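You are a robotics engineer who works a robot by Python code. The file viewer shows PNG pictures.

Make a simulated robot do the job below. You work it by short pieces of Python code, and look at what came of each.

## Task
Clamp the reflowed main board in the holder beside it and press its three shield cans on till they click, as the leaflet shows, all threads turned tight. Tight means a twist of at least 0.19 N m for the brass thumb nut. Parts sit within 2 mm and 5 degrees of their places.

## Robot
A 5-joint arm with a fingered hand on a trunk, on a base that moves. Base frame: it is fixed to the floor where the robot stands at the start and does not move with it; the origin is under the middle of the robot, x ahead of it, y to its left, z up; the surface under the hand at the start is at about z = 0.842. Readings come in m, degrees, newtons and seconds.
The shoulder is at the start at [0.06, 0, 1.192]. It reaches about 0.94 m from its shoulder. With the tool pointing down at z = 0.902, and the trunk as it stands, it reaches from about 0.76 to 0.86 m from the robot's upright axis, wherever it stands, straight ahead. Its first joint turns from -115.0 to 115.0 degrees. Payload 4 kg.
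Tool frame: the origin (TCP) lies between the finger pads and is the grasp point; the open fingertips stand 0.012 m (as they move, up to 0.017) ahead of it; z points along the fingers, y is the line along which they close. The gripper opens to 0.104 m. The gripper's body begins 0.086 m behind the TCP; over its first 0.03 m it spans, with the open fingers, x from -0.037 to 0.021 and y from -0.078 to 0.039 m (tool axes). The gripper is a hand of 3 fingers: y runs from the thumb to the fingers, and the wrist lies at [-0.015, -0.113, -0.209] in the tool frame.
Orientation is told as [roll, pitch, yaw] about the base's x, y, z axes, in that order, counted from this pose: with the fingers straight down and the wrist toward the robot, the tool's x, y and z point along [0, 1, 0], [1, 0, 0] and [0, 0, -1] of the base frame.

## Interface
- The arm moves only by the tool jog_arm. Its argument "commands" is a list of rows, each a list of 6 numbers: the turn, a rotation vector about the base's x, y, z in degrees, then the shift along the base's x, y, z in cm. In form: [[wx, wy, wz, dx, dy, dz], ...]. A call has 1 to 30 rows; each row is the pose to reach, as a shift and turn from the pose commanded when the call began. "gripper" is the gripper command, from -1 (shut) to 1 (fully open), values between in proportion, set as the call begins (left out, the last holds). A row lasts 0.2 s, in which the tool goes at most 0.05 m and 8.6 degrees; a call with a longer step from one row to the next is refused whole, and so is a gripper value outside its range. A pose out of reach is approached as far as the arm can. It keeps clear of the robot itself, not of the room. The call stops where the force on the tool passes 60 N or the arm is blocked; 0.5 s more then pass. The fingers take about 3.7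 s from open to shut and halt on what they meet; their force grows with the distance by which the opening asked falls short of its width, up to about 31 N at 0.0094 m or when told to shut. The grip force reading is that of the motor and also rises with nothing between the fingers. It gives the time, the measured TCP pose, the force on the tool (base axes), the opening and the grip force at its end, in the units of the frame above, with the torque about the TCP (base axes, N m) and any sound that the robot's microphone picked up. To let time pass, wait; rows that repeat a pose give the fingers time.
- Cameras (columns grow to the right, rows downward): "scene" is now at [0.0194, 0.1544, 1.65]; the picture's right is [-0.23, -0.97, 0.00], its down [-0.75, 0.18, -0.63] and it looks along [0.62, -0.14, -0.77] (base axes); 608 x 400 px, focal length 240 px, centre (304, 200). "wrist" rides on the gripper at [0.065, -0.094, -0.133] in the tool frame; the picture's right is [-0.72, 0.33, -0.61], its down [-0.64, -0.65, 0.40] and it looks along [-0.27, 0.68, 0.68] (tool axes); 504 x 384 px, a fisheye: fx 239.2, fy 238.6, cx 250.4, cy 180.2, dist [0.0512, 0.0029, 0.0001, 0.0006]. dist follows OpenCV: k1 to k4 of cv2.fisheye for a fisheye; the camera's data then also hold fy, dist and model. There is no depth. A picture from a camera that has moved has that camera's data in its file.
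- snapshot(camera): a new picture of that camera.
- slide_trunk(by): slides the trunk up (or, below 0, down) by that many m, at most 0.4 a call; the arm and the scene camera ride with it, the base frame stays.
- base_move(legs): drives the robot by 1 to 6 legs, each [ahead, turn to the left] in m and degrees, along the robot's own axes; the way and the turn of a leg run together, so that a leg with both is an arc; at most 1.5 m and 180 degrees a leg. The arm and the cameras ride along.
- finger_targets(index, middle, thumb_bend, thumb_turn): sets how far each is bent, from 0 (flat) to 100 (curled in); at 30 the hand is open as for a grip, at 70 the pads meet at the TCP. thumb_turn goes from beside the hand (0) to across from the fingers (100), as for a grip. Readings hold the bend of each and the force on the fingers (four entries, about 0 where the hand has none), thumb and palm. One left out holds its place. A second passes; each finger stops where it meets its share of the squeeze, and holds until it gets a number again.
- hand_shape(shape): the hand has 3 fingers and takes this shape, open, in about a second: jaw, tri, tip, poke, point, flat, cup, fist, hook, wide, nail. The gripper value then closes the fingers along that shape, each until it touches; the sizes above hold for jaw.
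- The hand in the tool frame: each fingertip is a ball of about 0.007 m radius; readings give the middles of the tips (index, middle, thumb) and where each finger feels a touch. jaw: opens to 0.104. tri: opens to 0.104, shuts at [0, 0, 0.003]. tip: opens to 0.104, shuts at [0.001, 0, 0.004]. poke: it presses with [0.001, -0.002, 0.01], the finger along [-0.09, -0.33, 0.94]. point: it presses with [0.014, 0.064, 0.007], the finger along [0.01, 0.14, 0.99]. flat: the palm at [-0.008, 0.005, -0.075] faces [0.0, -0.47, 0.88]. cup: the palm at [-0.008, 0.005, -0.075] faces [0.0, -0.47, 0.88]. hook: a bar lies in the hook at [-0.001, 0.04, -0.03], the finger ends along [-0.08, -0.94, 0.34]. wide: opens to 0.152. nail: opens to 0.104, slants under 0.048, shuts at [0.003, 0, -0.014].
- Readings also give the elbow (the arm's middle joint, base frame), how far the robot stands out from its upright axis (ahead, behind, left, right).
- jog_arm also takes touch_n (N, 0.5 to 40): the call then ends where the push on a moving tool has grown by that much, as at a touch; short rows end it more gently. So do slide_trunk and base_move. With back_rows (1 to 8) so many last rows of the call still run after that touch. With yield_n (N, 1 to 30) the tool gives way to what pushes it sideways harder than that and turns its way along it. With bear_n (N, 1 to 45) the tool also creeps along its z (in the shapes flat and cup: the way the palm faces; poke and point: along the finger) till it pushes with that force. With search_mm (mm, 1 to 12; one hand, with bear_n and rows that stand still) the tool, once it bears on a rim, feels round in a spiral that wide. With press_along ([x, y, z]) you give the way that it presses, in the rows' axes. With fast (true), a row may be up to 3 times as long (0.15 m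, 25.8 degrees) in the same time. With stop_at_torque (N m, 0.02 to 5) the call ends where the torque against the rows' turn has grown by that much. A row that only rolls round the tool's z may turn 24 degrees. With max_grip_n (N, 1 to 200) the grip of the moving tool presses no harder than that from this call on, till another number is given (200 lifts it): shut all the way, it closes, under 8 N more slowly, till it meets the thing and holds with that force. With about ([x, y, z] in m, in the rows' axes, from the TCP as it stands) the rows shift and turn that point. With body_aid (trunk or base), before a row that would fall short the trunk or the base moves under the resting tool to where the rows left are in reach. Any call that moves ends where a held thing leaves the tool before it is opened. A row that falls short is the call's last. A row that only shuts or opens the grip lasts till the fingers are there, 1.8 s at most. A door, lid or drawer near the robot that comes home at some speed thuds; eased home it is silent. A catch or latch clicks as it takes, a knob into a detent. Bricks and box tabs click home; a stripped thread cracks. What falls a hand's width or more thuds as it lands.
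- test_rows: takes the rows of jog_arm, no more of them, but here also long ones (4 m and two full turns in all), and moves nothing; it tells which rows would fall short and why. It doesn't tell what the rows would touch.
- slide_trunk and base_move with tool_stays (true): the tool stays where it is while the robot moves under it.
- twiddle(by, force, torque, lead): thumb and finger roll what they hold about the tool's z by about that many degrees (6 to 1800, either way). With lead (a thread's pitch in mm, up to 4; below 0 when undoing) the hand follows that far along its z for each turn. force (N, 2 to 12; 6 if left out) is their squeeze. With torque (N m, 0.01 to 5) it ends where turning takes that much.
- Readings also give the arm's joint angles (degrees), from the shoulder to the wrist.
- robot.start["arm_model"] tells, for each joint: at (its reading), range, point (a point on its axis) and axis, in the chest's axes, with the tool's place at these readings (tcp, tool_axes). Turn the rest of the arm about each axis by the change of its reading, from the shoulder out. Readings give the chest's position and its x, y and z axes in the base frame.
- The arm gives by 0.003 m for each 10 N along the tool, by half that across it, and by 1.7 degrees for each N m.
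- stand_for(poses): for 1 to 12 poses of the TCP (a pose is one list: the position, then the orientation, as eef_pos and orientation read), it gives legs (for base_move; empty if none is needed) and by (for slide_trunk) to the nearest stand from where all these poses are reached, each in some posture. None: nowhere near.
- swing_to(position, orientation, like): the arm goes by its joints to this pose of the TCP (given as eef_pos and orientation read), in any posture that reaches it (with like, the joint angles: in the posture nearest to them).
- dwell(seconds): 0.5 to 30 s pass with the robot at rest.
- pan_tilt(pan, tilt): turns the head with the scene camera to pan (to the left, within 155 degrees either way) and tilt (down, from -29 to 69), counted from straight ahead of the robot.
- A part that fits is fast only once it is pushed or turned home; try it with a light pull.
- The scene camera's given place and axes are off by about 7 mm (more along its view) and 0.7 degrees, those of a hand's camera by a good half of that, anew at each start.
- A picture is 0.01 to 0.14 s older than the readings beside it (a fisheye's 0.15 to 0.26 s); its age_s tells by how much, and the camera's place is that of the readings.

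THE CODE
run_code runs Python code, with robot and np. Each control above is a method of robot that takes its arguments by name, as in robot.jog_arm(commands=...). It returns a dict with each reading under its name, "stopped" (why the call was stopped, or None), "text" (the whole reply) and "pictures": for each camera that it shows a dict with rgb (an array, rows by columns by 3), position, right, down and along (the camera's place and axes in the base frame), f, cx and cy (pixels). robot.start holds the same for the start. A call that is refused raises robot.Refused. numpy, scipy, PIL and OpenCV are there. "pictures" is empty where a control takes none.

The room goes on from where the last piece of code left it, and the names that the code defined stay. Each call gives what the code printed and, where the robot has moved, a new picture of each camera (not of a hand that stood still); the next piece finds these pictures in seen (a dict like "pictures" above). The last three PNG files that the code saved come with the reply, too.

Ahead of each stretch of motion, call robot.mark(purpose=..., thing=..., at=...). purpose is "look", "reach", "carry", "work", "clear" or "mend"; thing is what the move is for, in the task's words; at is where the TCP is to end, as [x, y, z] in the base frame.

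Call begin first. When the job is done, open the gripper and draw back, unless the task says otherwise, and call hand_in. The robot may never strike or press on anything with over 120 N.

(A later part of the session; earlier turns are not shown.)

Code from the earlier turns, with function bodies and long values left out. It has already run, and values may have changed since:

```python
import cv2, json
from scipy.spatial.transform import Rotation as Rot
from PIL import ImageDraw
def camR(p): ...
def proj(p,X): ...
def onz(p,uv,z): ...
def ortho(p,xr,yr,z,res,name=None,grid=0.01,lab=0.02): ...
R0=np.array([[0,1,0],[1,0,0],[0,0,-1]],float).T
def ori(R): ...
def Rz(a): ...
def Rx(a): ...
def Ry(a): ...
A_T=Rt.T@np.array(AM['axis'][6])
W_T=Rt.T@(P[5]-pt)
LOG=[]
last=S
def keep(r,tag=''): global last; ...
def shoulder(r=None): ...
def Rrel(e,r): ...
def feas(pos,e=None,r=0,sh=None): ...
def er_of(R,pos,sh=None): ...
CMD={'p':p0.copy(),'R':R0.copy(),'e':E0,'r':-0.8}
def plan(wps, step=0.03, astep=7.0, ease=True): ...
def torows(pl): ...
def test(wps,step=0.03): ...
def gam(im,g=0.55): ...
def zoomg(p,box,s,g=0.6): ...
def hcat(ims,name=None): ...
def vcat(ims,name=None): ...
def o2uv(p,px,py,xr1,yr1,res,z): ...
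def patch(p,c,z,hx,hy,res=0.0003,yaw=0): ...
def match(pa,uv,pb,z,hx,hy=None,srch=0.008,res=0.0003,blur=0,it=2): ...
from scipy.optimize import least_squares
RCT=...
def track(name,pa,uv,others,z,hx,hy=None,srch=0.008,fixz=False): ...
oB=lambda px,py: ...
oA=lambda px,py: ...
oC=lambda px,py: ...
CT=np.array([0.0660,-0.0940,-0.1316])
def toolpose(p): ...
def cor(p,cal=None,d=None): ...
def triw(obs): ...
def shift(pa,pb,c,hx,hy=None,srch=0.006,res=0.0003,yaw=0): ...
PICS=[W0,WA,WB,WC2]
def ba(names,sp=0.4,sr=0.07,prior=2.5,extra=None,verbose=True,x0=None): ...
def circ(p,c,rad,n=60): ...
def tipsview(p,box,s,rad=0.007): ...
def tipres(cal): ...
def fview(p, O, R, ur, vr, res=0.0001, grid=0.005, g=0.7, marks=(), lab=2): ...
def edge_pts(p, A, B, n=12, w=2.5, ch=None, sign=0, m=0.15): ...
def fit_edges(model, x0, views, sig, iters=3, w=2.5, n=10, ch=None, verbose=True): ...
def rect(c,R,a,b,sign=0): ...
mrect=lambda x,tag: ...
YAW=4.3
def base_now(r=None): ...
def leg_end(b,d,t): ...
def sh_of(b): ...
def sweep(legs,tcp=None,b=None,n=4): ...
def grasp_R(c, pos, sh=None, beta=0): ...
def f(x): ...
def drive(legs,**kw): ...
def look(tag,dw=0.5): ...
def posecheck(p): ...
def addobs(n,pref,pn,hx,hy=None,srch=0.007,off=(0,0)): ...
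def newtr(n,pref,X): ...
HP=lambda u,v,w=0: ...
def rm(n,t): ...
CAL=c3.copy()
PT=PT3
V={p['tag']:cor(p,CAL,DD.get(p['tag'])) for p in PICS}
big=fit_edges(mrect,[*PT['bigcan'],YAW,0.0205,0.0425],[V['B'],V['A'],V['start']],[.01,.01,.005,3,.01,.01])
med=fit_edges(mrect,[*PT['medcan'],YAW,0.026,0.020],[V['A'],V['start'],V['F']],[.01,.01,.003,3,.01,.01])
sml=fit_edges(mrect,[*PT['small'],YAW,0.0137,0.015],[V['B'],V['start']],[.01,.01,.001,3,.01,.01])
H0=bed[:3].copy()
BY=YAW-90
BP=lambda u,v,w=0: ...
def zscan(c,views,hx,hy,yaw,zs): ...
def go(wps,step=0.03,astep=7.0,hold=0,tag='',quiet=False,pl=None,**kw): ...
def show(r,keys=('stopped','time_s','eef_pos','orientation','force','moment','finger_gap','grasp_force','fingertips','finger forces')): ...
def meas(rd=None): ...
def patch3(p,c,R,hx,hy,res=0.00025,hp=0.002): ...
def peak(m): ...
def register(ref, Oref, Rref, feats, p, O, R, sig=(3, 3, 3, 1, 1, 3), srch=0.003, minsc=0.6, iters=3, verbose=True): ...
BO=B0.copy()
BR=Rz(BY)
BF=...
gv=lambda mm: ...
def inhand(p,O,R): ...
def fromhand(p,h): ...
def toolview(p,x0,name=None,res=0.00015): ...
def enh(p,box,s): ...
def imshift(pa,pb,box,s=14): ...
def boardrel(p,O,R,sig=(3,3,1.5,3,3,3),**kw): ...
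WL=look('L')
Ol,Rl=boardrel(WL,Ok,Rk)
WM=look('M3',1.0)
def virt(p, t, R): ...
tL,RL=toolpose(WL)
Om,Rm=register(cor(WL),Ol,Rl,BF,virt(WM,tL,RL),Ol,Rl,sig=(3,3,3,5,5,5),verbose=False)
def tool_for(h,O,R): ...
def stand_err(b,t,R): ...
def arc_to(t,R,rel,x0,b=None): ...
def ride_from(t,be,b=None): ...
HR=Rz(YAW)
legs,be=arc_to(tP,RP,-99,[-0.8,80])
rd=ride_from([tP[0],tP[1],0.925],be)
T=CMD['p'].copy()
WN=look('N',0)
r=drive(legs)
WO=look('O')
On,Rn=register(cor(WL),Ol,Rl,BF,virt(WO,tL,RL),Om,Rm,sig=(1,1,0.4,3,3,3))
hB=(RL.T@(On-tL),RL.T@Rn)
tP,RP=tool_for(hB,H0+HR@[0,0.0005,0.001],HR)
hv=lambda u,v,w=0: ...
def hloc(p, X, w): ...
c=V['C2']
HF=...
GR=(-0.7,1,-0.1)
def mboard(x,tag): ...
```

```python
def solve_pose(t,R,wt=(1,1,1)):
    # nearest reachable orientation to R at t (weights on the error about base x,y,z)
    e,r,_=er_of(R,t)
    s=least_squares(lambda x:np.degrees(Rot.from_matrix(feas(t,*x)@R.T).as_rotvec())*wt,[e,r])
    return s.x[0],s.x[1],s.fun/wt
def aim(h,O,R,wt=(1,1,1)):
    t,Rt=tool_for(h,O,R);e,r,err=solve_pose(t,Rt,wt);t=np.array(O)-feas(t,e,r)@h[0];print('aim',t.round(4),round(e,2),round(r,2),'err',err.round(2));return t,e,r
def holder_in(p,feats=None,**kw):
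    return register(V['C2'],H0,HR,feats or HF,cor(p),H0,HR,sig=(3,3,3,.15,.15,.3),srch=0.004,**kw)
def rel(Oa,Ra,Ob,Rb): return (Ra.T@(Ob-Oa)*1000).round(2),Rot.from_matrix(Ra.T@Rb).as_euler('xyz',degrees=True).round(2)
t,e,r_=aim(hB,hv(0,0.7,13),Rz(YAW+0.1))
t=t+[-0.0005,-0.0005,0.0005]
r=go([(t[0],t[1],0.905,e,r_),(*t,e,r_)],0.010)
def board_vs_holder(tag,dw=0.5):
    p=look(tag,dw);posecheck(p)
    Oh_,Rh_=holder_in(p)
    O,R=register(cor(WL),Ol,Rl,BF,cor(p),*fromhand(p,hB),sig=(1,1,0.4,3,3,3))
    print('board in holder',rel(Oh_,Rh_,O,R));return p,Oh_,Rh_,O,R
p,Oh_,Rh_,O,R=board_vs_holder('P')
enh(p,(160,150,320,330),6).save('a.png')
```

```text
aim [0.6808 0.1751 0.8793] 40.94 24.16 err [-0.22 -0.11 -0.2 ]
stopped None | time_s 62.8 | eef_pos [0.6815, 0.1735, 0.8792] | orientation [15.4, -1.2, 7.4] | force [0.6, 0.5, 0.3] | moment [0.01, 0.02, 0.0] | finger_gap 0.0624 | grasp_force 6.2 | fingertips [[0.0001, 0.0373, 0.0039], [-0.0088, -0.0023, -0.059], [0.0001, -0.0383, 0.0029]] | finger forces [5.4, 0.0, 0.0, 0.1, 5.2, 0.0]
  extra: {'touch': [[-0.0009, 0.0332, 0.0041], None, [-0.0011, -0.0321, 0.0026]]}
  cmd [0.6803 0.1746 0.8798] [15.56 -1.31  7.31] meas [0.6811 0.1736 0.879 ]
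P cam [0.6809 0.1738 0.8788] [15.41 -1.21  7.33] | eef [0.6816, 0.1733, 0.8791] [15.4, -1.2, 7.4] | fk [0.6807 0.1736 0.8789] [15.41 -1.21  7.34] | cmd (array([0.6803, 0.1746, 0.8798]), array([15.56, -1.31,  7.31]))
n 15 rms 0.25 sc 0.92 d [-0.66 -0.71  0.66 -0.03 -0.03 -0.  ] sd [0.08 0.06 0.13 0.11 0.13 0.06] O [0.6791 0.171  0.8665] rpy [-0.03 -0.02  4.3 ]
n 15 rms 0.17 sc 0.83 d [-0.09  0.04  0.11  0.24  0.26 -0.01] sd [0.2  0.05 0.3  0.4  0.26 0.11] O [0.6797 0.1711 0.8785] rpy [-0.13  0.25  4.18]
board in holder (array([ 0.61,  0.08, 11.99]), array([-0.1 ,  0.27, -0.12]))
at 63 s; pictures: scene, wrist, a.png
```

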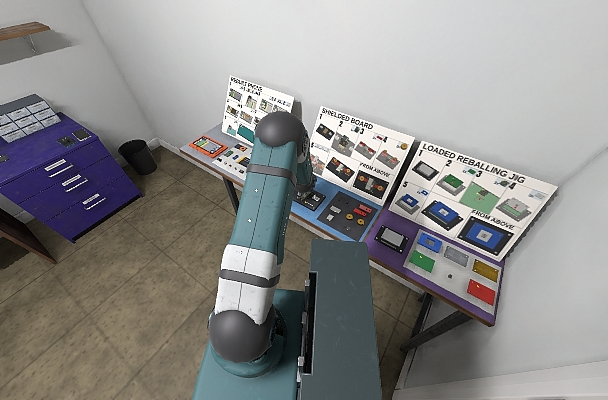

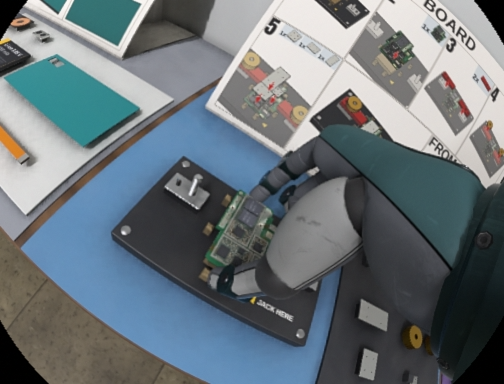

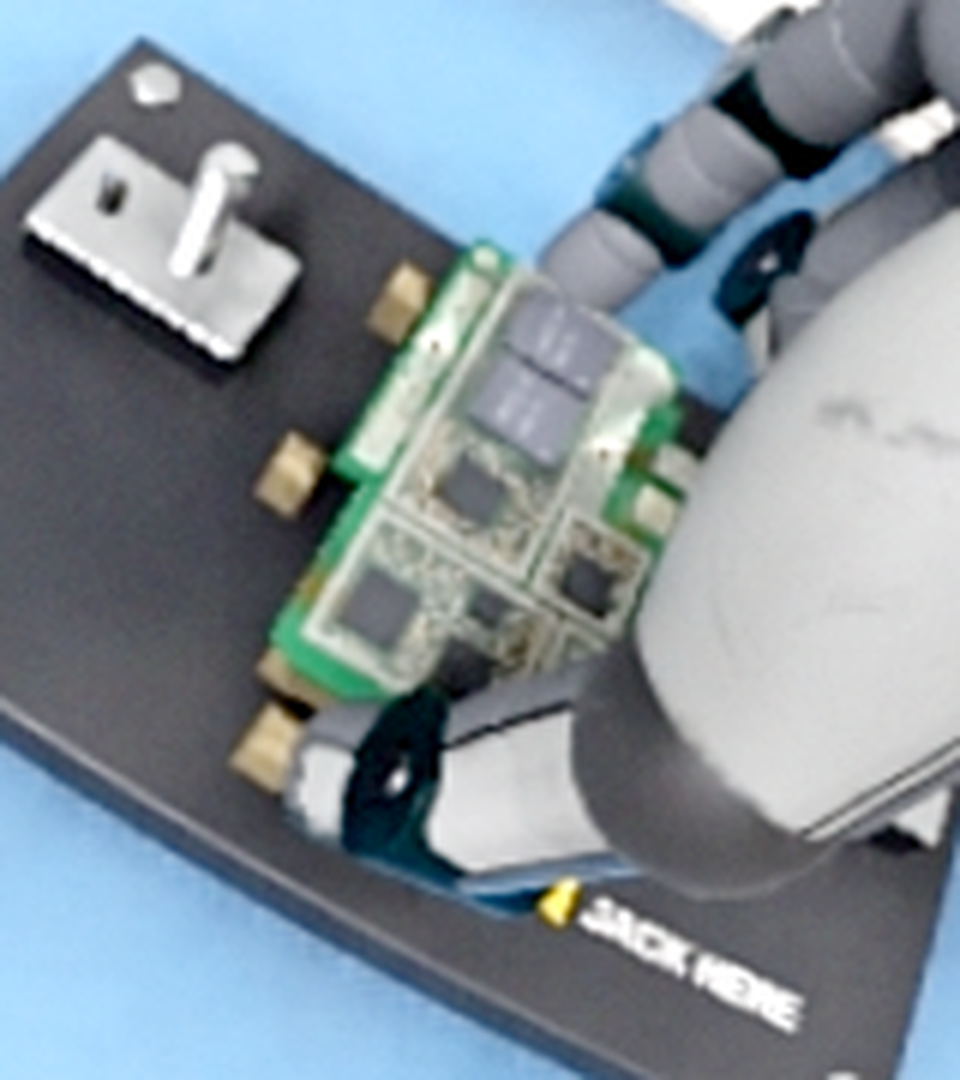

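```python
T=CMD['p']+HR@[-0.0006,0.0006,0]
r=go([(T[0],T[1],T[2]-0.002),(T[0],T[1],T[2]-0.0112)],0.0009,touch_n=3.0)
p,Oh_,Rh_,O,R=board_vs_holder('Q');show(last)
enh(p,(160,150,320,330),6).save('a.png')
```

```text
stopped stopped in row 13: the force on the tool changed by as much as was asked; the commanded pose now lies on the row's line, as far along as the tool got | time_s 66.5 | eef_pos [0.6802, 0.1748, 0.8713] | orientation [15.4, -1.1, 7.5] | force [0.0, -2.4, 1.8] | moment [0.0, 0.04, 0.14] | finger_gap 0.0624 | grasp_force 6.2 | fingertips [[0.0001, 0.0373, 0.0039], [-0.0088, -0.0023, -0.059], [-0.0007, -0.0384, 0.0031]] | finger forces [5.4, 0.1, 0.0, 0.0, 8.4, 0.0]
  extra: {'touch': [[0.0005, 0.0331, 0.0044], None, [0.0, -0.035, 0.0055]]}
  cmd [0.6797 0.1751 0.8719] [15.56 -1.31  7.39] meas [0.6796 0.1748 0.8719]
Q cam [0.6806 0.1751 0.8731] [15.44 -1.12  7.44] | eef [0.6804, 0.1745, 0.8715] [15.4, -1.2, 7.5] | fk [0.6793 0.174  0.8728] [15.39 -1.11  7.44] | cmd (array([0.6797, 0.1751, 0.8719]), array([15.56, -1.31,  7.39]))
n 15 rms 0.49 sc 0.90 d [ 0.57  0.04  1.47  0.06 -0.03 -0.02] sd [0.08 0.07 0.12 0.12 0.12 0.06] O [0.6803 0.1718 0.8673] rpy [ 0.06 -0.03  4.28]
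n 16 rms 0.26 sc 0.84 d [ 0.11 -0.37 -0.05 -0.22 -0.21  0.5 ] sd [0.19 0.05 0.28 0.4  0.3  0.12] O [0.6796 0.1721 0.8727] rpy [-0.59 -0.1   4.8 ]
board in holder (array([-0.68,  0.37,  5.36]), array([-0.65, -0.06,  0.52]))
stopped None | time_s 67.0 | eef_pos [0.6804, 0.1745, 0.8715] | orientation [15.4, -1.2, 7.5] | force [1.0, -1.1, 0.5] | moment [0.0, 0.04, 0.1] | finger_gap 0.0624 | grasp_force 6.0 | fingertips [[0.0001, 0.0373, 0.0039], [-0.0088, -0.0023, -0.059], [-0.0007, -0.0384, 0.0031]] | finger forces [5.2, 0.0, 0.1, 0.1, 7.5, 0.0]
  extra: {'mean force': [0.58, -2.18, 1.0], 'touch': [[-0.0001, 0.0331, 0.004], None, [-0.0001, -0.0343, 0.0053]]}
at 67 s; pictures: scene, wrist, a.png
```

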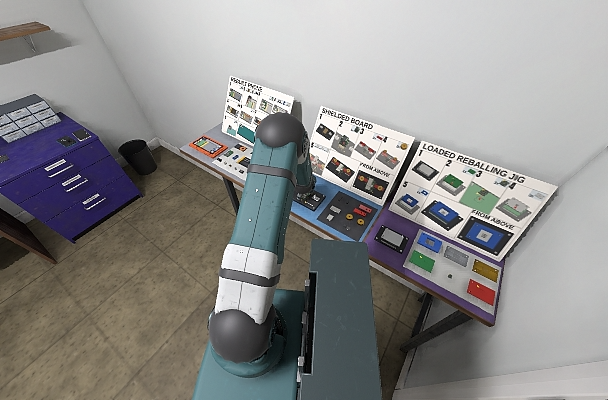

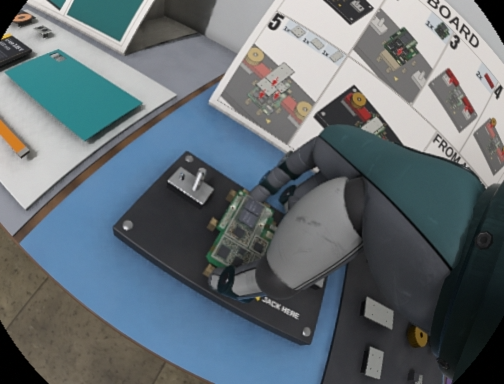

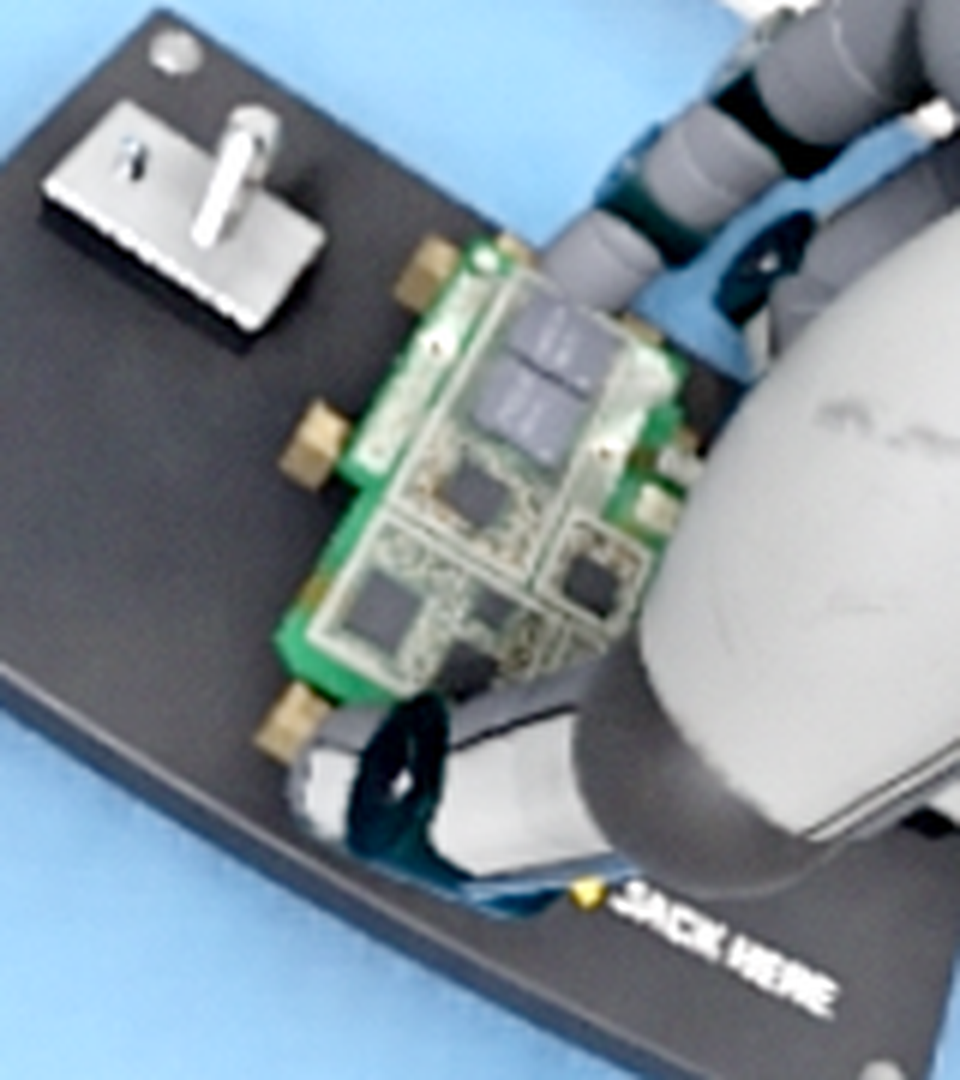

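```python
T=CMD['p']+HR@[0.0004,0.0,0]
r=go([(T[0],T[1],T[2]-0.001),(T[0],T[1],T[2]-0.0045)],0.0007,touch_n=5.0)
p,Oh_,Rh_,O,R=board_vs_holder('R');show(last)
enh(p,(160,150,320,330),6).save('a.png')
```

```text
stopped stopped in row 7: the force on the tool changed by as much as was asked; the commanded pose now lies on the row's line, as far along as the tool got | time_s 69.2 | eef_pos [0.6794, 0.1753, 0.8705] | orientation [15.3, -1.1, 7.6] | force [0.0, -6.3, 1.1] | moment [-0.02, 0.06, 0.17] | finger_gap 0.0626 | grasp_force 6.2 | fingertips [[0.0001, 0.0373, 0.0039], [-0.0088, -0.0023, -0.059], [-0.0007, -0.0384, 0.0031]] | finger forces [5.9, 0.1, 0.0, 0.0, 9.5, 0.0]
  extra: {'touch': [[0.0003, 0.0336, 0.0047], None, [0.0013, -0.0349, 0.0045]]}
  cmd [0.6801 0.1752 0.8698] [15.56 -1.31  7.39] meas [0.679  0.1744 0.8698]
R cam [0.678  0.1742 0.8696] [15.25 -0.94  7.62] | eef [0.6793, 0.1753, 0.8705] [15.3, -1.1, 7.7] | fk [0.6787 0.1739 0.8693] [15.22 -0.97  7.7 ] | cmd (array([0.6801, 0.1752, 0.8698]), array([15.56, -1.31,  7.39]))
n 14 rms 0.32 sc 0.92 d [-1.97 -0.84  0.33 -0.07 -0.04 -0.03] sd [0.07 0.07 0.12 0.13 0.13 0.07] O [0.6778 0.1709 0.8662] rpy [-0.07 -0.03  4.27]
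n 14 rms 0.22 sc 0.87 d [ 0.16 -0.53 -0.41  1.36 -0.22  0.66] sd [0.26 0.06 0.38 0.43 0.36 0.13] O [0.677  0.171  0.8688] rpy [ 0.77 -0.07  5.14]
board in holder (array([-0.73,  0.14,  2.64]), array([ 0.84, -0.04,  0.87]))
stopped None | time_s 69.7 | eef_pos [0.6793, 0.1753, 0.8705] | orientation [15.3, -1.1, 7.7] | force [0.5, -5.7, 1.8] | moment [-0.06, 0.06, 0.11] | finger_gap 0.0626 | grasp_force 6.0 | fingertips [[0.0001, 0.0373, 0.0039], [-0.0088, -0.0023, -0.059], [-0.0007, -0.0384, 0.0031]] | finger forces [5.9, 0.0, 0.1, 0.1, 9.5, 0.0]
  extra: {'mean force': [1.1, -4.77, 1.85], 'touch': [[-0.0002, 0.0328, 0.005], None, [0.001, -0.0348, 0.0048]]}
at 70 s; pictures: scene, wrist, a.png
```

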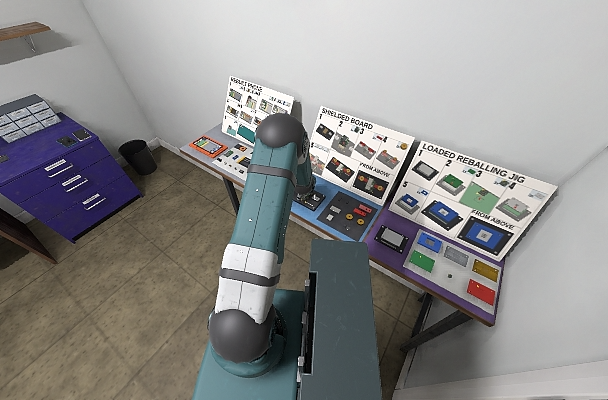

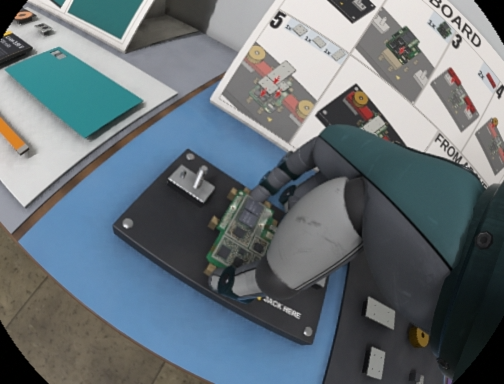

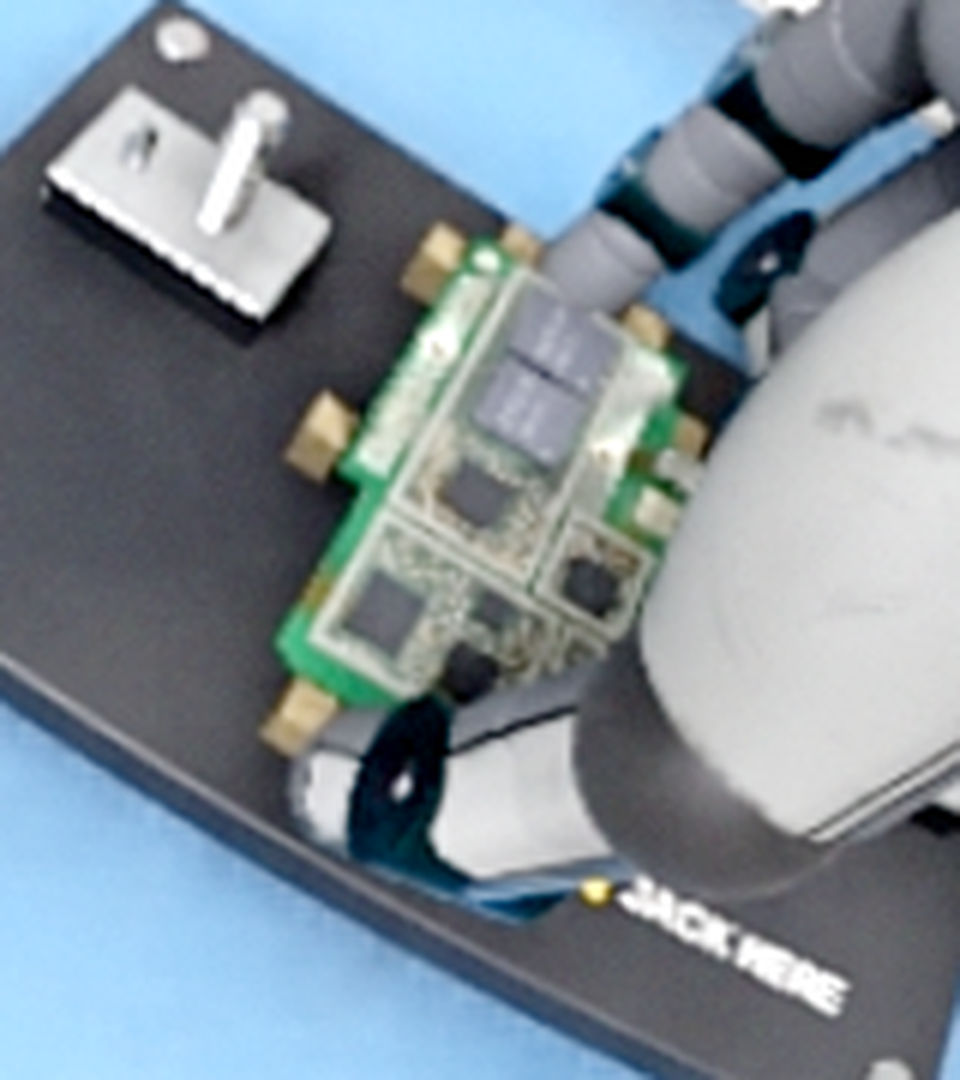

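```python
robot.mark(purpose='clear',thing='main board',at=[0.68,0.16,0.915])
T=CMD['p']+[0,-0.0007,0]
r=go([tuple(T)],hold=1,gripper=gv(78))
r=go([(T[0],T[1],0.885),(T[0]+0.005,T[1]-0.005,0.905),(T[0]+0.02,T[1]-0.035,0.918)],0.012)
p=look('S');posecheck(p);Oh_,Rh_=holder_in(p)
O,R=register(cor(WL),Ol,Rl,BF,cor(p),Oh_+Rh_@[0,0.0007,0.001],Rh_,sig=(2,2,2,3,3,3));print(rel(Oh_,Rh_,O,R))
O,R=register(V['B'],BO,BR,BF,cor(p),Oh_+Rh_@[0,0.0007,0.001],Rh_,sig=(2,2,2,3,3,3));print(rel(Oh_,Rh_,O,R))
fview(cor(p),Oh_+[0,0,0.001],Rh_,(-0.05,0.05),(-0.08,0.08),0.00012).save('a.png')
```

```text
stopped None | time_s 71.3 | eef_pos [0.6802, 0.1737, 0.8696] | orientation [15.3, -1.1, 7.5] | force [-0.1, -0.5, 0.1] | moment [0.03, -0.04, 0.01] | finger_gap 0.0804 | grasp_force 0.0 | fingertips [[0.0004, 0.0457, 0.0041], [-0.009, -0.0037, -0.0483], [-0.0006, -0.0468, 0.0025]] | finger forces [0.0, 0.0, 0.0, 0.1, 0.0, 0.1]
  cmd [0.6801 0.1745 0.8698] [15.56 -1.31  7.41] meas [0.6796 0.174  0.8697]
stopped None | time_s 73.2 | eef_pos [0.7019, 0.1393, 0.9186] | orientation [15.4, -1.2, 3.5] | force [0.6, 0.2, -0.7] | moment [-0.02, 0.01, -0.04] | finger_gap 0.08 | grasp_force 0.1 | fingertips [[0.0004, 0.0457, 0.0041], [-0.009, -0.0037, -0.0483], [-0.0006, -0.0468, 0.0025]] | finger forces [0.0, 0.0, 0.0, 0.0, 0.1, 0.1]
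  cmd [0.7001 0.1395 0.918 ] [15.56 -1.31  3.43] meas [0.7011 0.1386 0.9185]
S cam [0.7013 0.1369 0.9175] [15.37 -1.18  3.5 ] | eef [0.7018, 0.1382, 0.9188] [15.4, -1.2, 3.5] | fk [0.7005 0.1382 0.9176] [15.35 -1.23  3.52] | cmd (array([0.7001, 0.1395, 0.918 ]), array([15.56, -1.31,  3.43]))
n 18 rms 0.31 sc 0.92 d [-0.2  -0.85  0.99 -0.32 -0.25 -0.07] sd [0.08 0.07 0.17 0.17 0.18 0.05] O [0.6795 0.1709 0.8668] rpy [-0.34 -0.23  4.23]
n 14 rms 0.26 sc 0.85 d [ 0.1  -0.28  0.13  0.32  0.17  0.13] sd [0.23 0.08 0.65 0.67 0.66 0.15] O [0.6796 0.1713 0.868 ] rpy [-0.01 -0.08  4.37]
(array([0.08, 0.41, 1.13]), array([0.33, 0.15, 0.13]))
n 15 rms 0.18 sc 0.88 d [ 0.35 -0.33 -0.43  0.16 -0.82 -0.02] sd [0.22 0.07 0.61 0.63 0.62 0.16] O [0.6798 0.1713 0.8674] rpy [-0.25 -1.05  4.22]
(array([0.32, 0.35, 0.57]), array([ 0.09, -0.83, -0.02]))
at 74 s; pictures: scene, wrist, a.png
```

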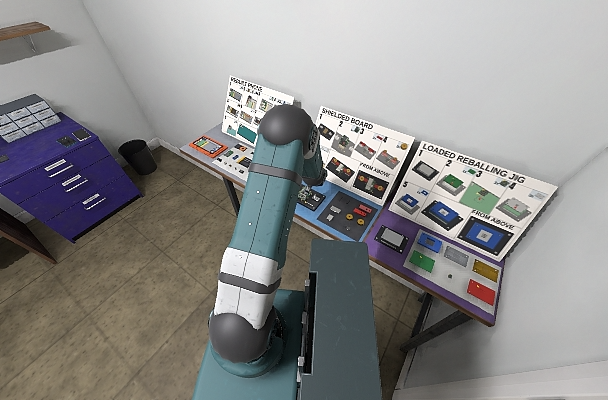

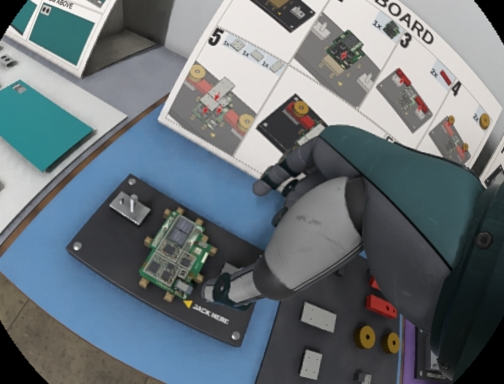

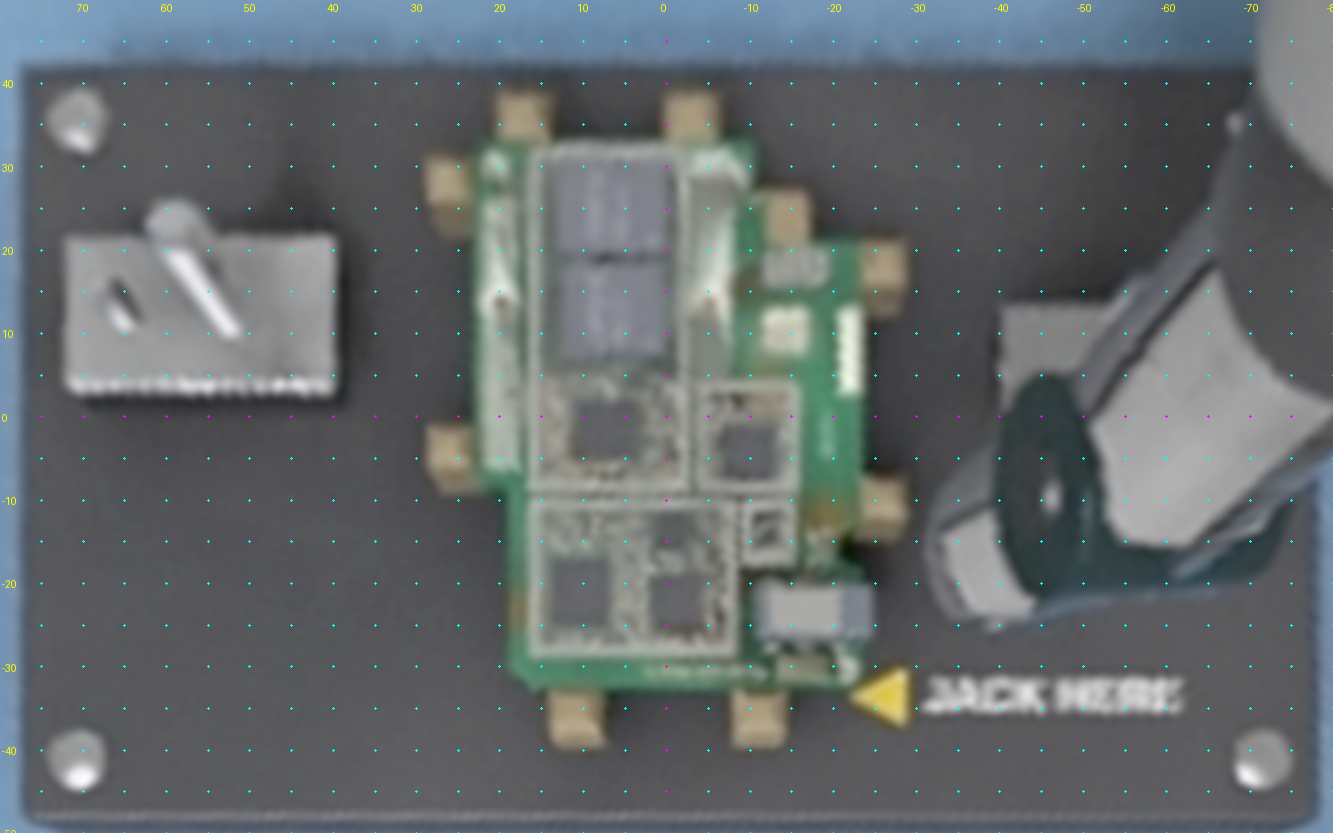

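```python
WS=p
RED=(1,-0.3,-0.3)
def Re(x): return Rz(x[2])@Ry(x[1])@Rx(x[0])
def mcl(x,tag):
    s=rect(x[:3],Re([0,x[6],x[3]]),x[4],x[5],1)
    if tag=='A': s[1]=None; s[0]=(s[0][0],s[0][0]+0.8*(s[0][1]-s[0][0]),1); s[2]=(s[2][0]+0.3*(s[2][1]-s[2][0]),s[2][1],1)
    return s
cl1=fit_edges(mcl,[0.7443,-0.0695,0.8652,YAW,0.018,0.052,0],[V['B'],V['A'],V['E']],[.01,.01,.003,3,.01,.01,0.01],ch=(1,0,0))
cl2=fit_edges(mcl,[0.7775,-0.0765,0.8605,YAW,cl1[4],cl1[5],-28],[V['B'],V['A']],[.01,.01,.003,3,.0001,.0001,10],ch=(1,0,0))
hcat([fview(V[t],cl1[:3],Re([0,cl1[6],cl1[3]]),(-0.018,0.018),(-0.033,0.033),0.0001) for t in 'BE'],'a.png')
hcat([fview(V[t],cl2[:3],Re([0,cl2[6],cl2[3]]),(-0.018,0.018),(-0.033,0.033),0.0001) for t in 'BE'],'b.png')
# studs
def cyl(c,z0,z1,rad,p):
    d=np.array(c)-p['position'][:2];n=np.array([-d[1],d[0]])/np.linalg.norm(d)
    return [(np.r_[c+s*rad*n,z0],np.r_[c+s*rad*n,z1]) for s in(1,-1)]
def ring(c,R,rad,n=12,sign=0,a0=0,a1=360):
    if np.isscalar(R): R=Rz(R)
    out=[]
    for a in np.radians(np.linspace(a0,a1,n,endpoint=(a1-a0)<360)):
        P=np.array(c)+R@[rad*np.cos(a),rad*np.sin(a),0];t=R@[np.sin(a),-np.cos(a),0]*0.0002
        out.append((P-0.3*t,P+1.7*t,sign,None,1))
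    return out
def overlay(p,segs,box,s,g=0.7,col=(0,255,0)):
    im=zoomg(p,box,s,g);d=ImageDraw.Draw(im)
    for sg in segs:
        if sg is None: continue
        n=max(1,int(np.linalg.norm(sg[1]-sg[0])/0.001))
        for t in np.linspace(0,1,n):
            a=(proj(p,sg[0]+(sg[1]-sg[0])*t)-box[:2])*s;d.ellipse([a[0]-1,a[1]-1,a[0]+1,a[1]+1],fill=col)
    return im
def around(p,X,h): 
    uv=proj(p,X).astype(int);return (uv[0]-h,uv[1]-h,uv[0]+h,uv[1]+h)
def fixed(p,O,R,O0=None,R0_=None):
    # camera moved so that the object found at (O,R) lies at its nominal pose
    O0=H0 if O0 is None else O0;R0_=HR if R0_ is None else R0_
    q=cor(p);D=R0_@R.T;q['position']=O0+D@(q['position']-O);q['right'],q['down'],q['along']=camR(q)@D.T;return q
PB={p['tag']:p for p in PICS}
for t in('P','S','N'): V[t]=fixed(PB[t],*holder_in(PB[t]))
def studsegs(p,u,v,top=26.5):
    sg=1 if v>0 else -1
    return cyl(hv(u,v)[:2],H0[2]+.001,H0[2]+top/1000,0.003,p)+ring(hv(u,v,top),YAW,0.003,16)+ring(hv(u,v+sg*13,7),YAW,0.0015,10)+ring(hv(u,v+sg*13,1),YAW,0.0015,10)+rect(hv(u,v+sg*4,0.8),YAW,0.018,0.032)
vcat([hcat([overlay(V[t],studsegs(V[t],12.2,51.8),around(V[t],hv(12,55,12),30),6) for t in('C2','E','P','N')]),hcat([overlay(V[t],studsegs(V[t],4.1,-51.8),around(V[t],hv(4,-55,12),30),6) for t in('C2','A','start','E')])],'c.png')
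```

```text
n 110 rms px 0.29 x [0.7444, -0.0695, 0.8648, 4.4601, 0.0163, 0.0509, -0.0] sd [0.0001, 0.0001, 0.0001, 0.1747, 0.0001, 0.0001, 0.01]
n 70 rms px 0.15 x [0.7773, -0.0762, 0.8605, 4.2988, 0.0163, 0.0512, -33.9649] sd [0.0001, 0.0001, 0.0002, 0.2181, 0.0001, 0.0001, 1.1523]
n 15 rms 0.25 sc 0.92 d [-0.66 -0.71  0.66 -0.03 -0.03 -0.  ] sd [0.08 0.06 0.13 0.11 0.13 0.06] O [0.6791 0.171  0.8665] rpy [-0.03 -0.02  4.3 ]
n 18 rms 0.31 sc 0.92 d [-0.2  -0.85  0.99 -0.32 -0.25 -0.07] sd [0.08 0.07 0.17 0.17 0.18 0.05] O [0.6795 0.1709 0.8668] rpy [-0.34 -0.23  4.23]
n 9 rms 0.33 sc 0.82 d [ 0.57  3.3   2.77 -0.1   0.01  0.09] sd [0.13 0.23 0.52 0.18 0.15 0.19] O [0.6803 0.175  0.8686] rpy [-0.1   0.02  4.39]
at 74 s; pictures: a.png, b.png, c.png
```

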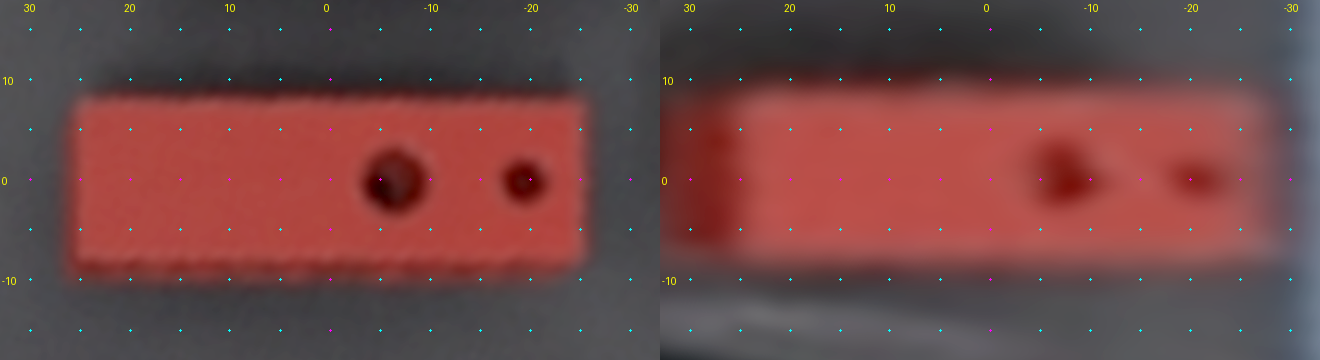

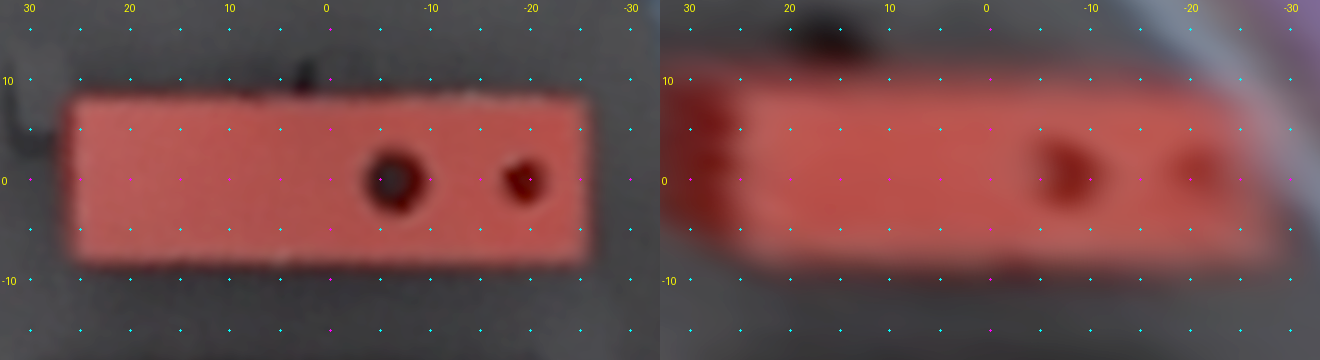

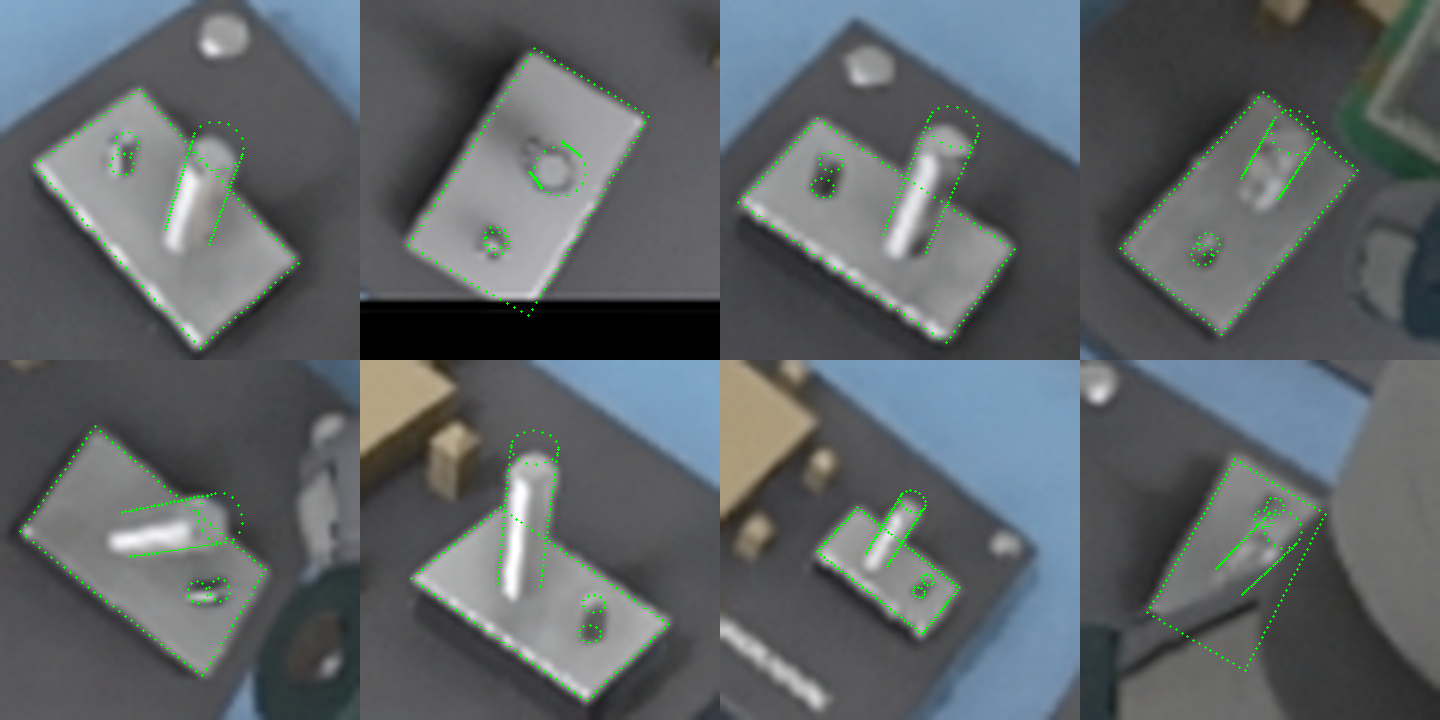

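```python
CR=Rz(YAW)
tG=cl1[:3]+CR@[0,-0.010,-0.003]
Rr=Rrel(37.7,-13.5);o=ori(Rr);print(o)
RG=Rz(YAW)@Rx(o[0])@R0
legs,be=arc_to(tG,RG,-88.5,[0.15,-42]);sweep(legs,n=3)
robot.mark(purpose='reach',thing='red clamp',at=tG.round(4).tolist())
r=drive(legs)
keep(robot.hand_shape(shape='jaw'))
p=look('T',0);posecheck(p)
R,ph,e,r_,th=grasp_R(YAW,tG);print(ph,e,r_,th)
gam(ortho(cor(p),(0.64,0.82),(-0.15,0.03),0.86,0.0002,None,0.02,0.02),0.7).save('a.png')
```

```text
[-8.20751109  0.06854361 10.7456265 ]
arc [  0.094 -41.632] end [ 1.6100e-01 -8.1000e-02  8.2073e+01] err,rel,rho [  0.    -88.5     0.465]
base [  0.167  -0.142 109.827] tcp [0.745 0.034 0.918] leg 0.887 edge 0.429
base [ 0.16  -0.112 95.95 ] tcp [ 0.763 -0.08   0.918] leg 0.864 edge 0.433
base [ 1.6100e-01 -8.1000e-02  8.2073e+01] tcp [ 0.754 -0.194  0.918] leg 0.837 edge 0.430
stopped None | time_s 76.3 | eef_pos [0.754, -0.1954, 0.9173] | orientation [15.3, -1.2, -38.2] | force [-0.4, -0.9, 0.0] | moment [-0.01, 0.03, 0.01] | finger_gap 0.08 | grasp_force 0.1 | fingertips [[0.0004, 0.0457, 0.0041], [-0.009, -0.0037, -0.0483], [-0.0006, -0.0468, 0.0025]] | finger forces [0.0, 0.0, 0.1, 0.0, 0.0, 0.0]
  base [ 1.60600e-01 -8.14000e-02  8.21138e+01] planned [ 1.60600e-01 -8.05000e-02  8.20727e+01] [0.1603, -0.0835, 82.1] [0.1606, -0.0814, 1.1922] cmd [ 0.7541 -0.1944  0.918 ] [ 15.56  -1.31 -38.16]
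T cam [ 0.7511 -0.194   0.9173] [ 15.35  -1.07 -38.11] | eef [0.754, -0.1953, 0.9173] [15.3, -1.2, -38.2] | fk [ 0.7536 -0.1957  0.9178] [ 15.35  -1.23 -38.06] | cmd (array([ 0.7541, -0.1944,  0.918 ]), array([ 15.56,  -1.31, -38.16]))
-8.138235683274104 37.754501597783154 -13.366509539383943 -6.33939491813188
at 77 s; pictures: scene, wrist, a.png
```

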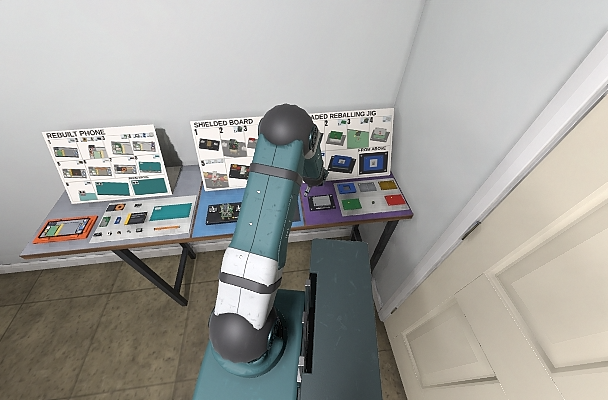

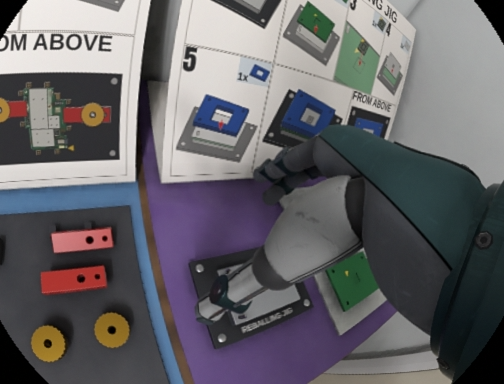

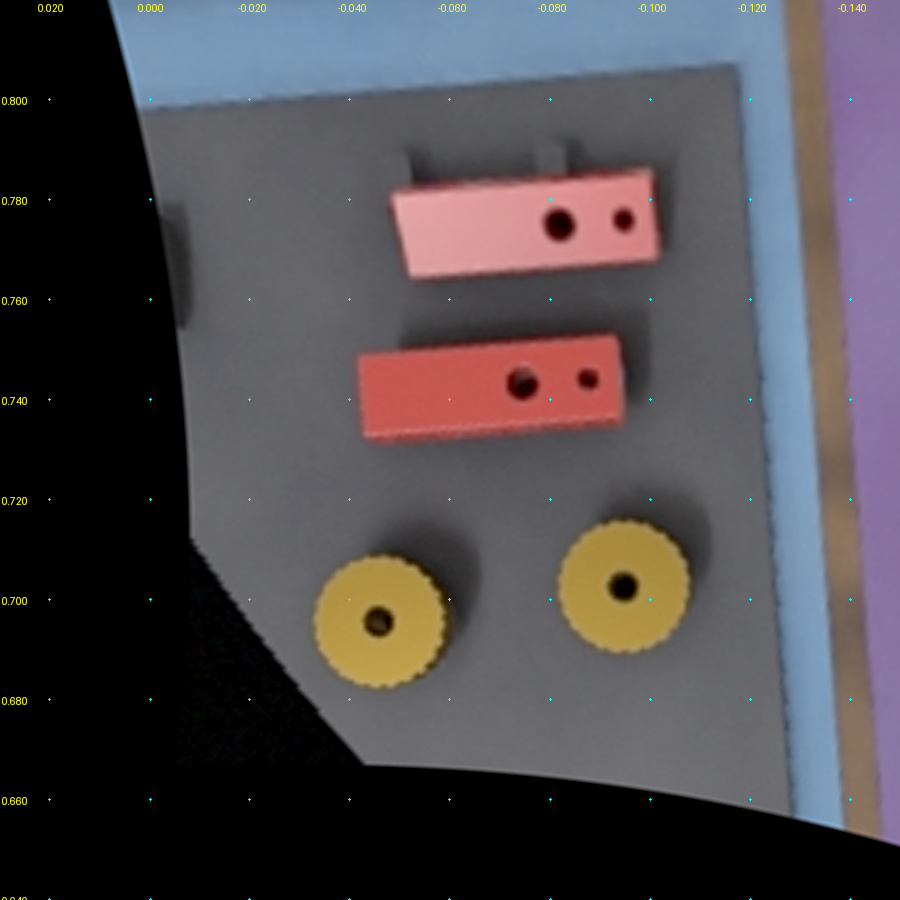

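```python
def obs_patches(ref,Oref,Rref,feats,p,O,R,srch=0.004,minsc=0.7):
    res=0.00025;n=int(srch/res);obs=[]
    for f in feats:
        l=np.array(f[:3])/1000;a,b=f[3]/1000,f[4]/1000;uv=proj(p,O+R@l)
        if not(10<uv[0]<494 and 10<uv[1]<374) or np.hypot(uv[0]-250,uv[1]-180)>272: continue
        A=patch3(ref,Oref+Rref@l,Rref,a,b);B=patch3(p,O+R@l,R,round(a/res)*res+n*res,round(b/res)*res+n*res)
        i,j,sc=peak(cv2.matchTemplate(B,A,cv2.TM_CCOEFF_NORMED))
        if sc>minsc: obs.append((O+R@l,proj(p,O+R@(l+np.array([-(i-n)*res,-(j-n)*res,0]))),sc))
    return obs
I3=np.eye(3);Z3=np.zeros(3)
def wf(X,a,b=None): return (*(np.array(X)*1000),a,b or a)
def corner(c,su,sv): return c[:3]+Rz(c[3])@[su*c[4]/2,sv*c[5]/2,0]
WF_={'hold':('C2',[wf(hv(*f[:3]),f[3],f[4]) for f in HF[:9]]),'blkL':('C2',[wf(hv(*f[:3]),f[3],f[4]) for f in HF[9:13]]),
 'mat':('B',[wf(PT['matFL'],6)]),'matN':('A',[wf(PT['matNL'],6)]),
 'big':('B',[wf(corner(big,a,b),4) for a,b in((1,1),(1,-1),(-1,-1))]),'med':('A',[wf(corner(med,a,b),4) for a in(1,-1) for b in(1,-1)]),'sml':('B',[wf(sml[:3],9)]),
 'nut1':('B',[wf(PT['nut1'],7)]),'nut2':('B',[wf(PT['nut2'],7)]),'c1':('B',[wf(cl1[:3]+CR@[0,-0.013,0],6,11)])}
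def camfix(p,use=None,verbose=True,sr=0.1):
    d=np.zeros(6)
    for it in range(2):
        q=cor(p,CAL,d);obs=[]
        for k in (use or WF_): obs+=obs_patches(V[WF_[k][0]],Z3,I3,WF_[k][1],q,Z3,I3,0.005 if it==0 else 0.0015,0.8)
        if len(obs)<3: print(p['tag'],'too few');return None
        X=np.array([o[0] for o in obs]);U=np.array([o[1] for o in obs])
        s=least_squares(lambda d:np.r_[((proj(cor(p,CAL,d),X)-U)/0.2).ravel(),d[:3]/sr,d[3:]/4],d,loss='soft_l1');d=s.x
    if verbose: print(p['tag'],'n',len(obs),'rms %.2f'%np.sqrt(np.mean((s.fun[:-6]*.2)**2)),d.round(2))
    return cor(p,CAL,d)
rows=[]
for p in PICS:
    if p['tag'] in('A','B','N','M','M2','D','H'): continue
    q=camfix(p)
    if q is None: continue
    rd=dict(p['rd']);rd['pictures']={'wrist':p};t,R=meas(rd);R=Rot.from_matrix([R,toolpose(p)[1]]).mean().as_matrix()
    # place of the (virtual) TCP in the picture frame
    Rq=camR(q).T@Rot.from_rotvec(np.radians(CAL[:3])).as_matrix()@RCT
    tq=q['position']-Rq@(CT+CAL[3:]/1000)
    rows.append((p['tag'],R,(tq-t)*1000,t));print('    tcp(pic)-tcp(read)',((tq-t)*1000).round(2),ori(R).round(0))
A=np.vstack([np.hstack([R,-I3]) for _,R,_,_ in rows]+[np.hstack([I3,0*I3])*0.2]);y=np.concatenate([d for _,_,d,_ in rows]+[Z3])
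x=np.linalg.lstsq(A,y,rcond=None)[0];print('d',x[:3].round(2),'b',x[3:].round(2),'sd',np.sqrt(np.diag(np.linalg.inv(A.T@A))).round(2)*0.5,'rms',(A@x-y).std())
```

```text
start n 12 rms 0.22 [ 0.02  0.01 -0.01 -0.09 -0.98 -0.44]
    tcp(pic)-tcp(read) [ 0.18 -0.62 -0.36] [-0.  0. -0.]
C2 n 19 rms 0.17 [ 0.11  0.02  0.02  0.58  0.11 -0.1 ]
    tcp(pic)-tcp(read) [1.   0.14 0.01] [-1.  0. 10.]
E n 6 rms 0.29 [-0.01 -0.05  0.05 -1.26 -0.38 -0.18]
    tcp(pic)-tcp(read) [-1.1  -0.09 -0.12] [ 21.   1. -80.]
F n 6 rms 0.21 [ 0.03 -0.08 -0.04  0.69 -0.25  0.  ]
    tcp(pic)-tcp(read) [-0.44  0.2  -0.68] [ 21.   0. -80.]
G n 7 rms 0.35 [ 0.   -0.38 -0.02 -1.63 -0.64 -0.14]
    tcp(pic)-tcp(read) [-1.03 -0.05  0.35] [ 21.   0. -81.]
I n 7 rms 0.34 [ 0.01 -0.25 -0.   -0.28  0.12 -0.77]
    tcp(pic)-tcp(read) [-0.08  0.62 -0.1 ] [ 21.   0. -81.]
H2 n 7 rms 0.35 [-0.   -0.32 -0.01 -0.72 -0.08 -0.  ]
    tcp(pic)-tcp(read) [-0.19  0.61  0.19] [ 21.  -0. -80.]
J n 7 rms 0.27 [ 0.   -0.09  0.02  0.61 -0.76 -0.77]
    tcp(pic)-tcp(read) [-0.04  0.1  -0.17] [ 21.  -0. -80.]
K n 6 rms 0.28 [ 0.06 -0.24 -0.06 -0.92 -0.39 -0.23]
    tcp(pic)-tcp(read) [-0.6   0.29  0.11] [ 18.  -1. -76.]
L n 6 rms 0.28 [ 0.05 -0.16 -0.05  0.31 -1.74 -0.27]
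    tcp(pic)-tcp(read) [-0.19 -0.59 -0.02] [ 18.  -1. -76.]
M3 n 6 rms 0.28 [ 0.06 -0.22 -0.06 -0.15  0.7  -1.03]
    tcp(pic)-tcp(read) [-0.6   0.57 -0.53] [ 18.  -1. -76.]
O n 22 rms 0.25 [ 0.03  0.08  0.05  1.1   2.32 -1.52]
    tcp(pic)-tcp(read) [ 0.72  1.49 -1.36] [17. -1.  3.]
P n 17 rms 0.22 [ 0.11  0.02  0.09  0.68  0.25 -0.59]
    tcp(pic)-tcp(read) [ 0.56  0.83 -0.75] [15. -1.  7.]
Q n 16 rms 0.25 [ 0.08  0.06  0.12 -0.48 -0.49 -1.37]
    tcp(pic)-tcp(read) [-0.11  0.44 -1.01] [15. -1.  7.]
R n 16 rms 0.23 [ 0.13  0.03  0.11  2.05  0.36 -0.29]
    tcp(pic)-tcp(read) [ 1.46  0.75 -0.45] [15. -1.  8.]
S n 21 rms 0.17 [ 0.06  0.01  0.05  0.16  0.75 -0.84]
    tcp(pic)-tcp(read) [ 0.34  0.28 -1.21] [15. -1.  4.]
T n 3 rms 0.07 [ 0.   -0.   -0.01  2.64 -0.78  0.04]
    tcp(pic)-tcp(read) [ 1.17  0.05 -0.14] [ 15.  -1. -38.]
d [-1.18  0.88  2.5 ] b [ 0.32 -1.08 -2.34] sd [0.37 0.21 1.19 0.22 0.2  1.23] rms 0.4436821600383633
at 77 s; pictures: none, as the robot has not moved
```

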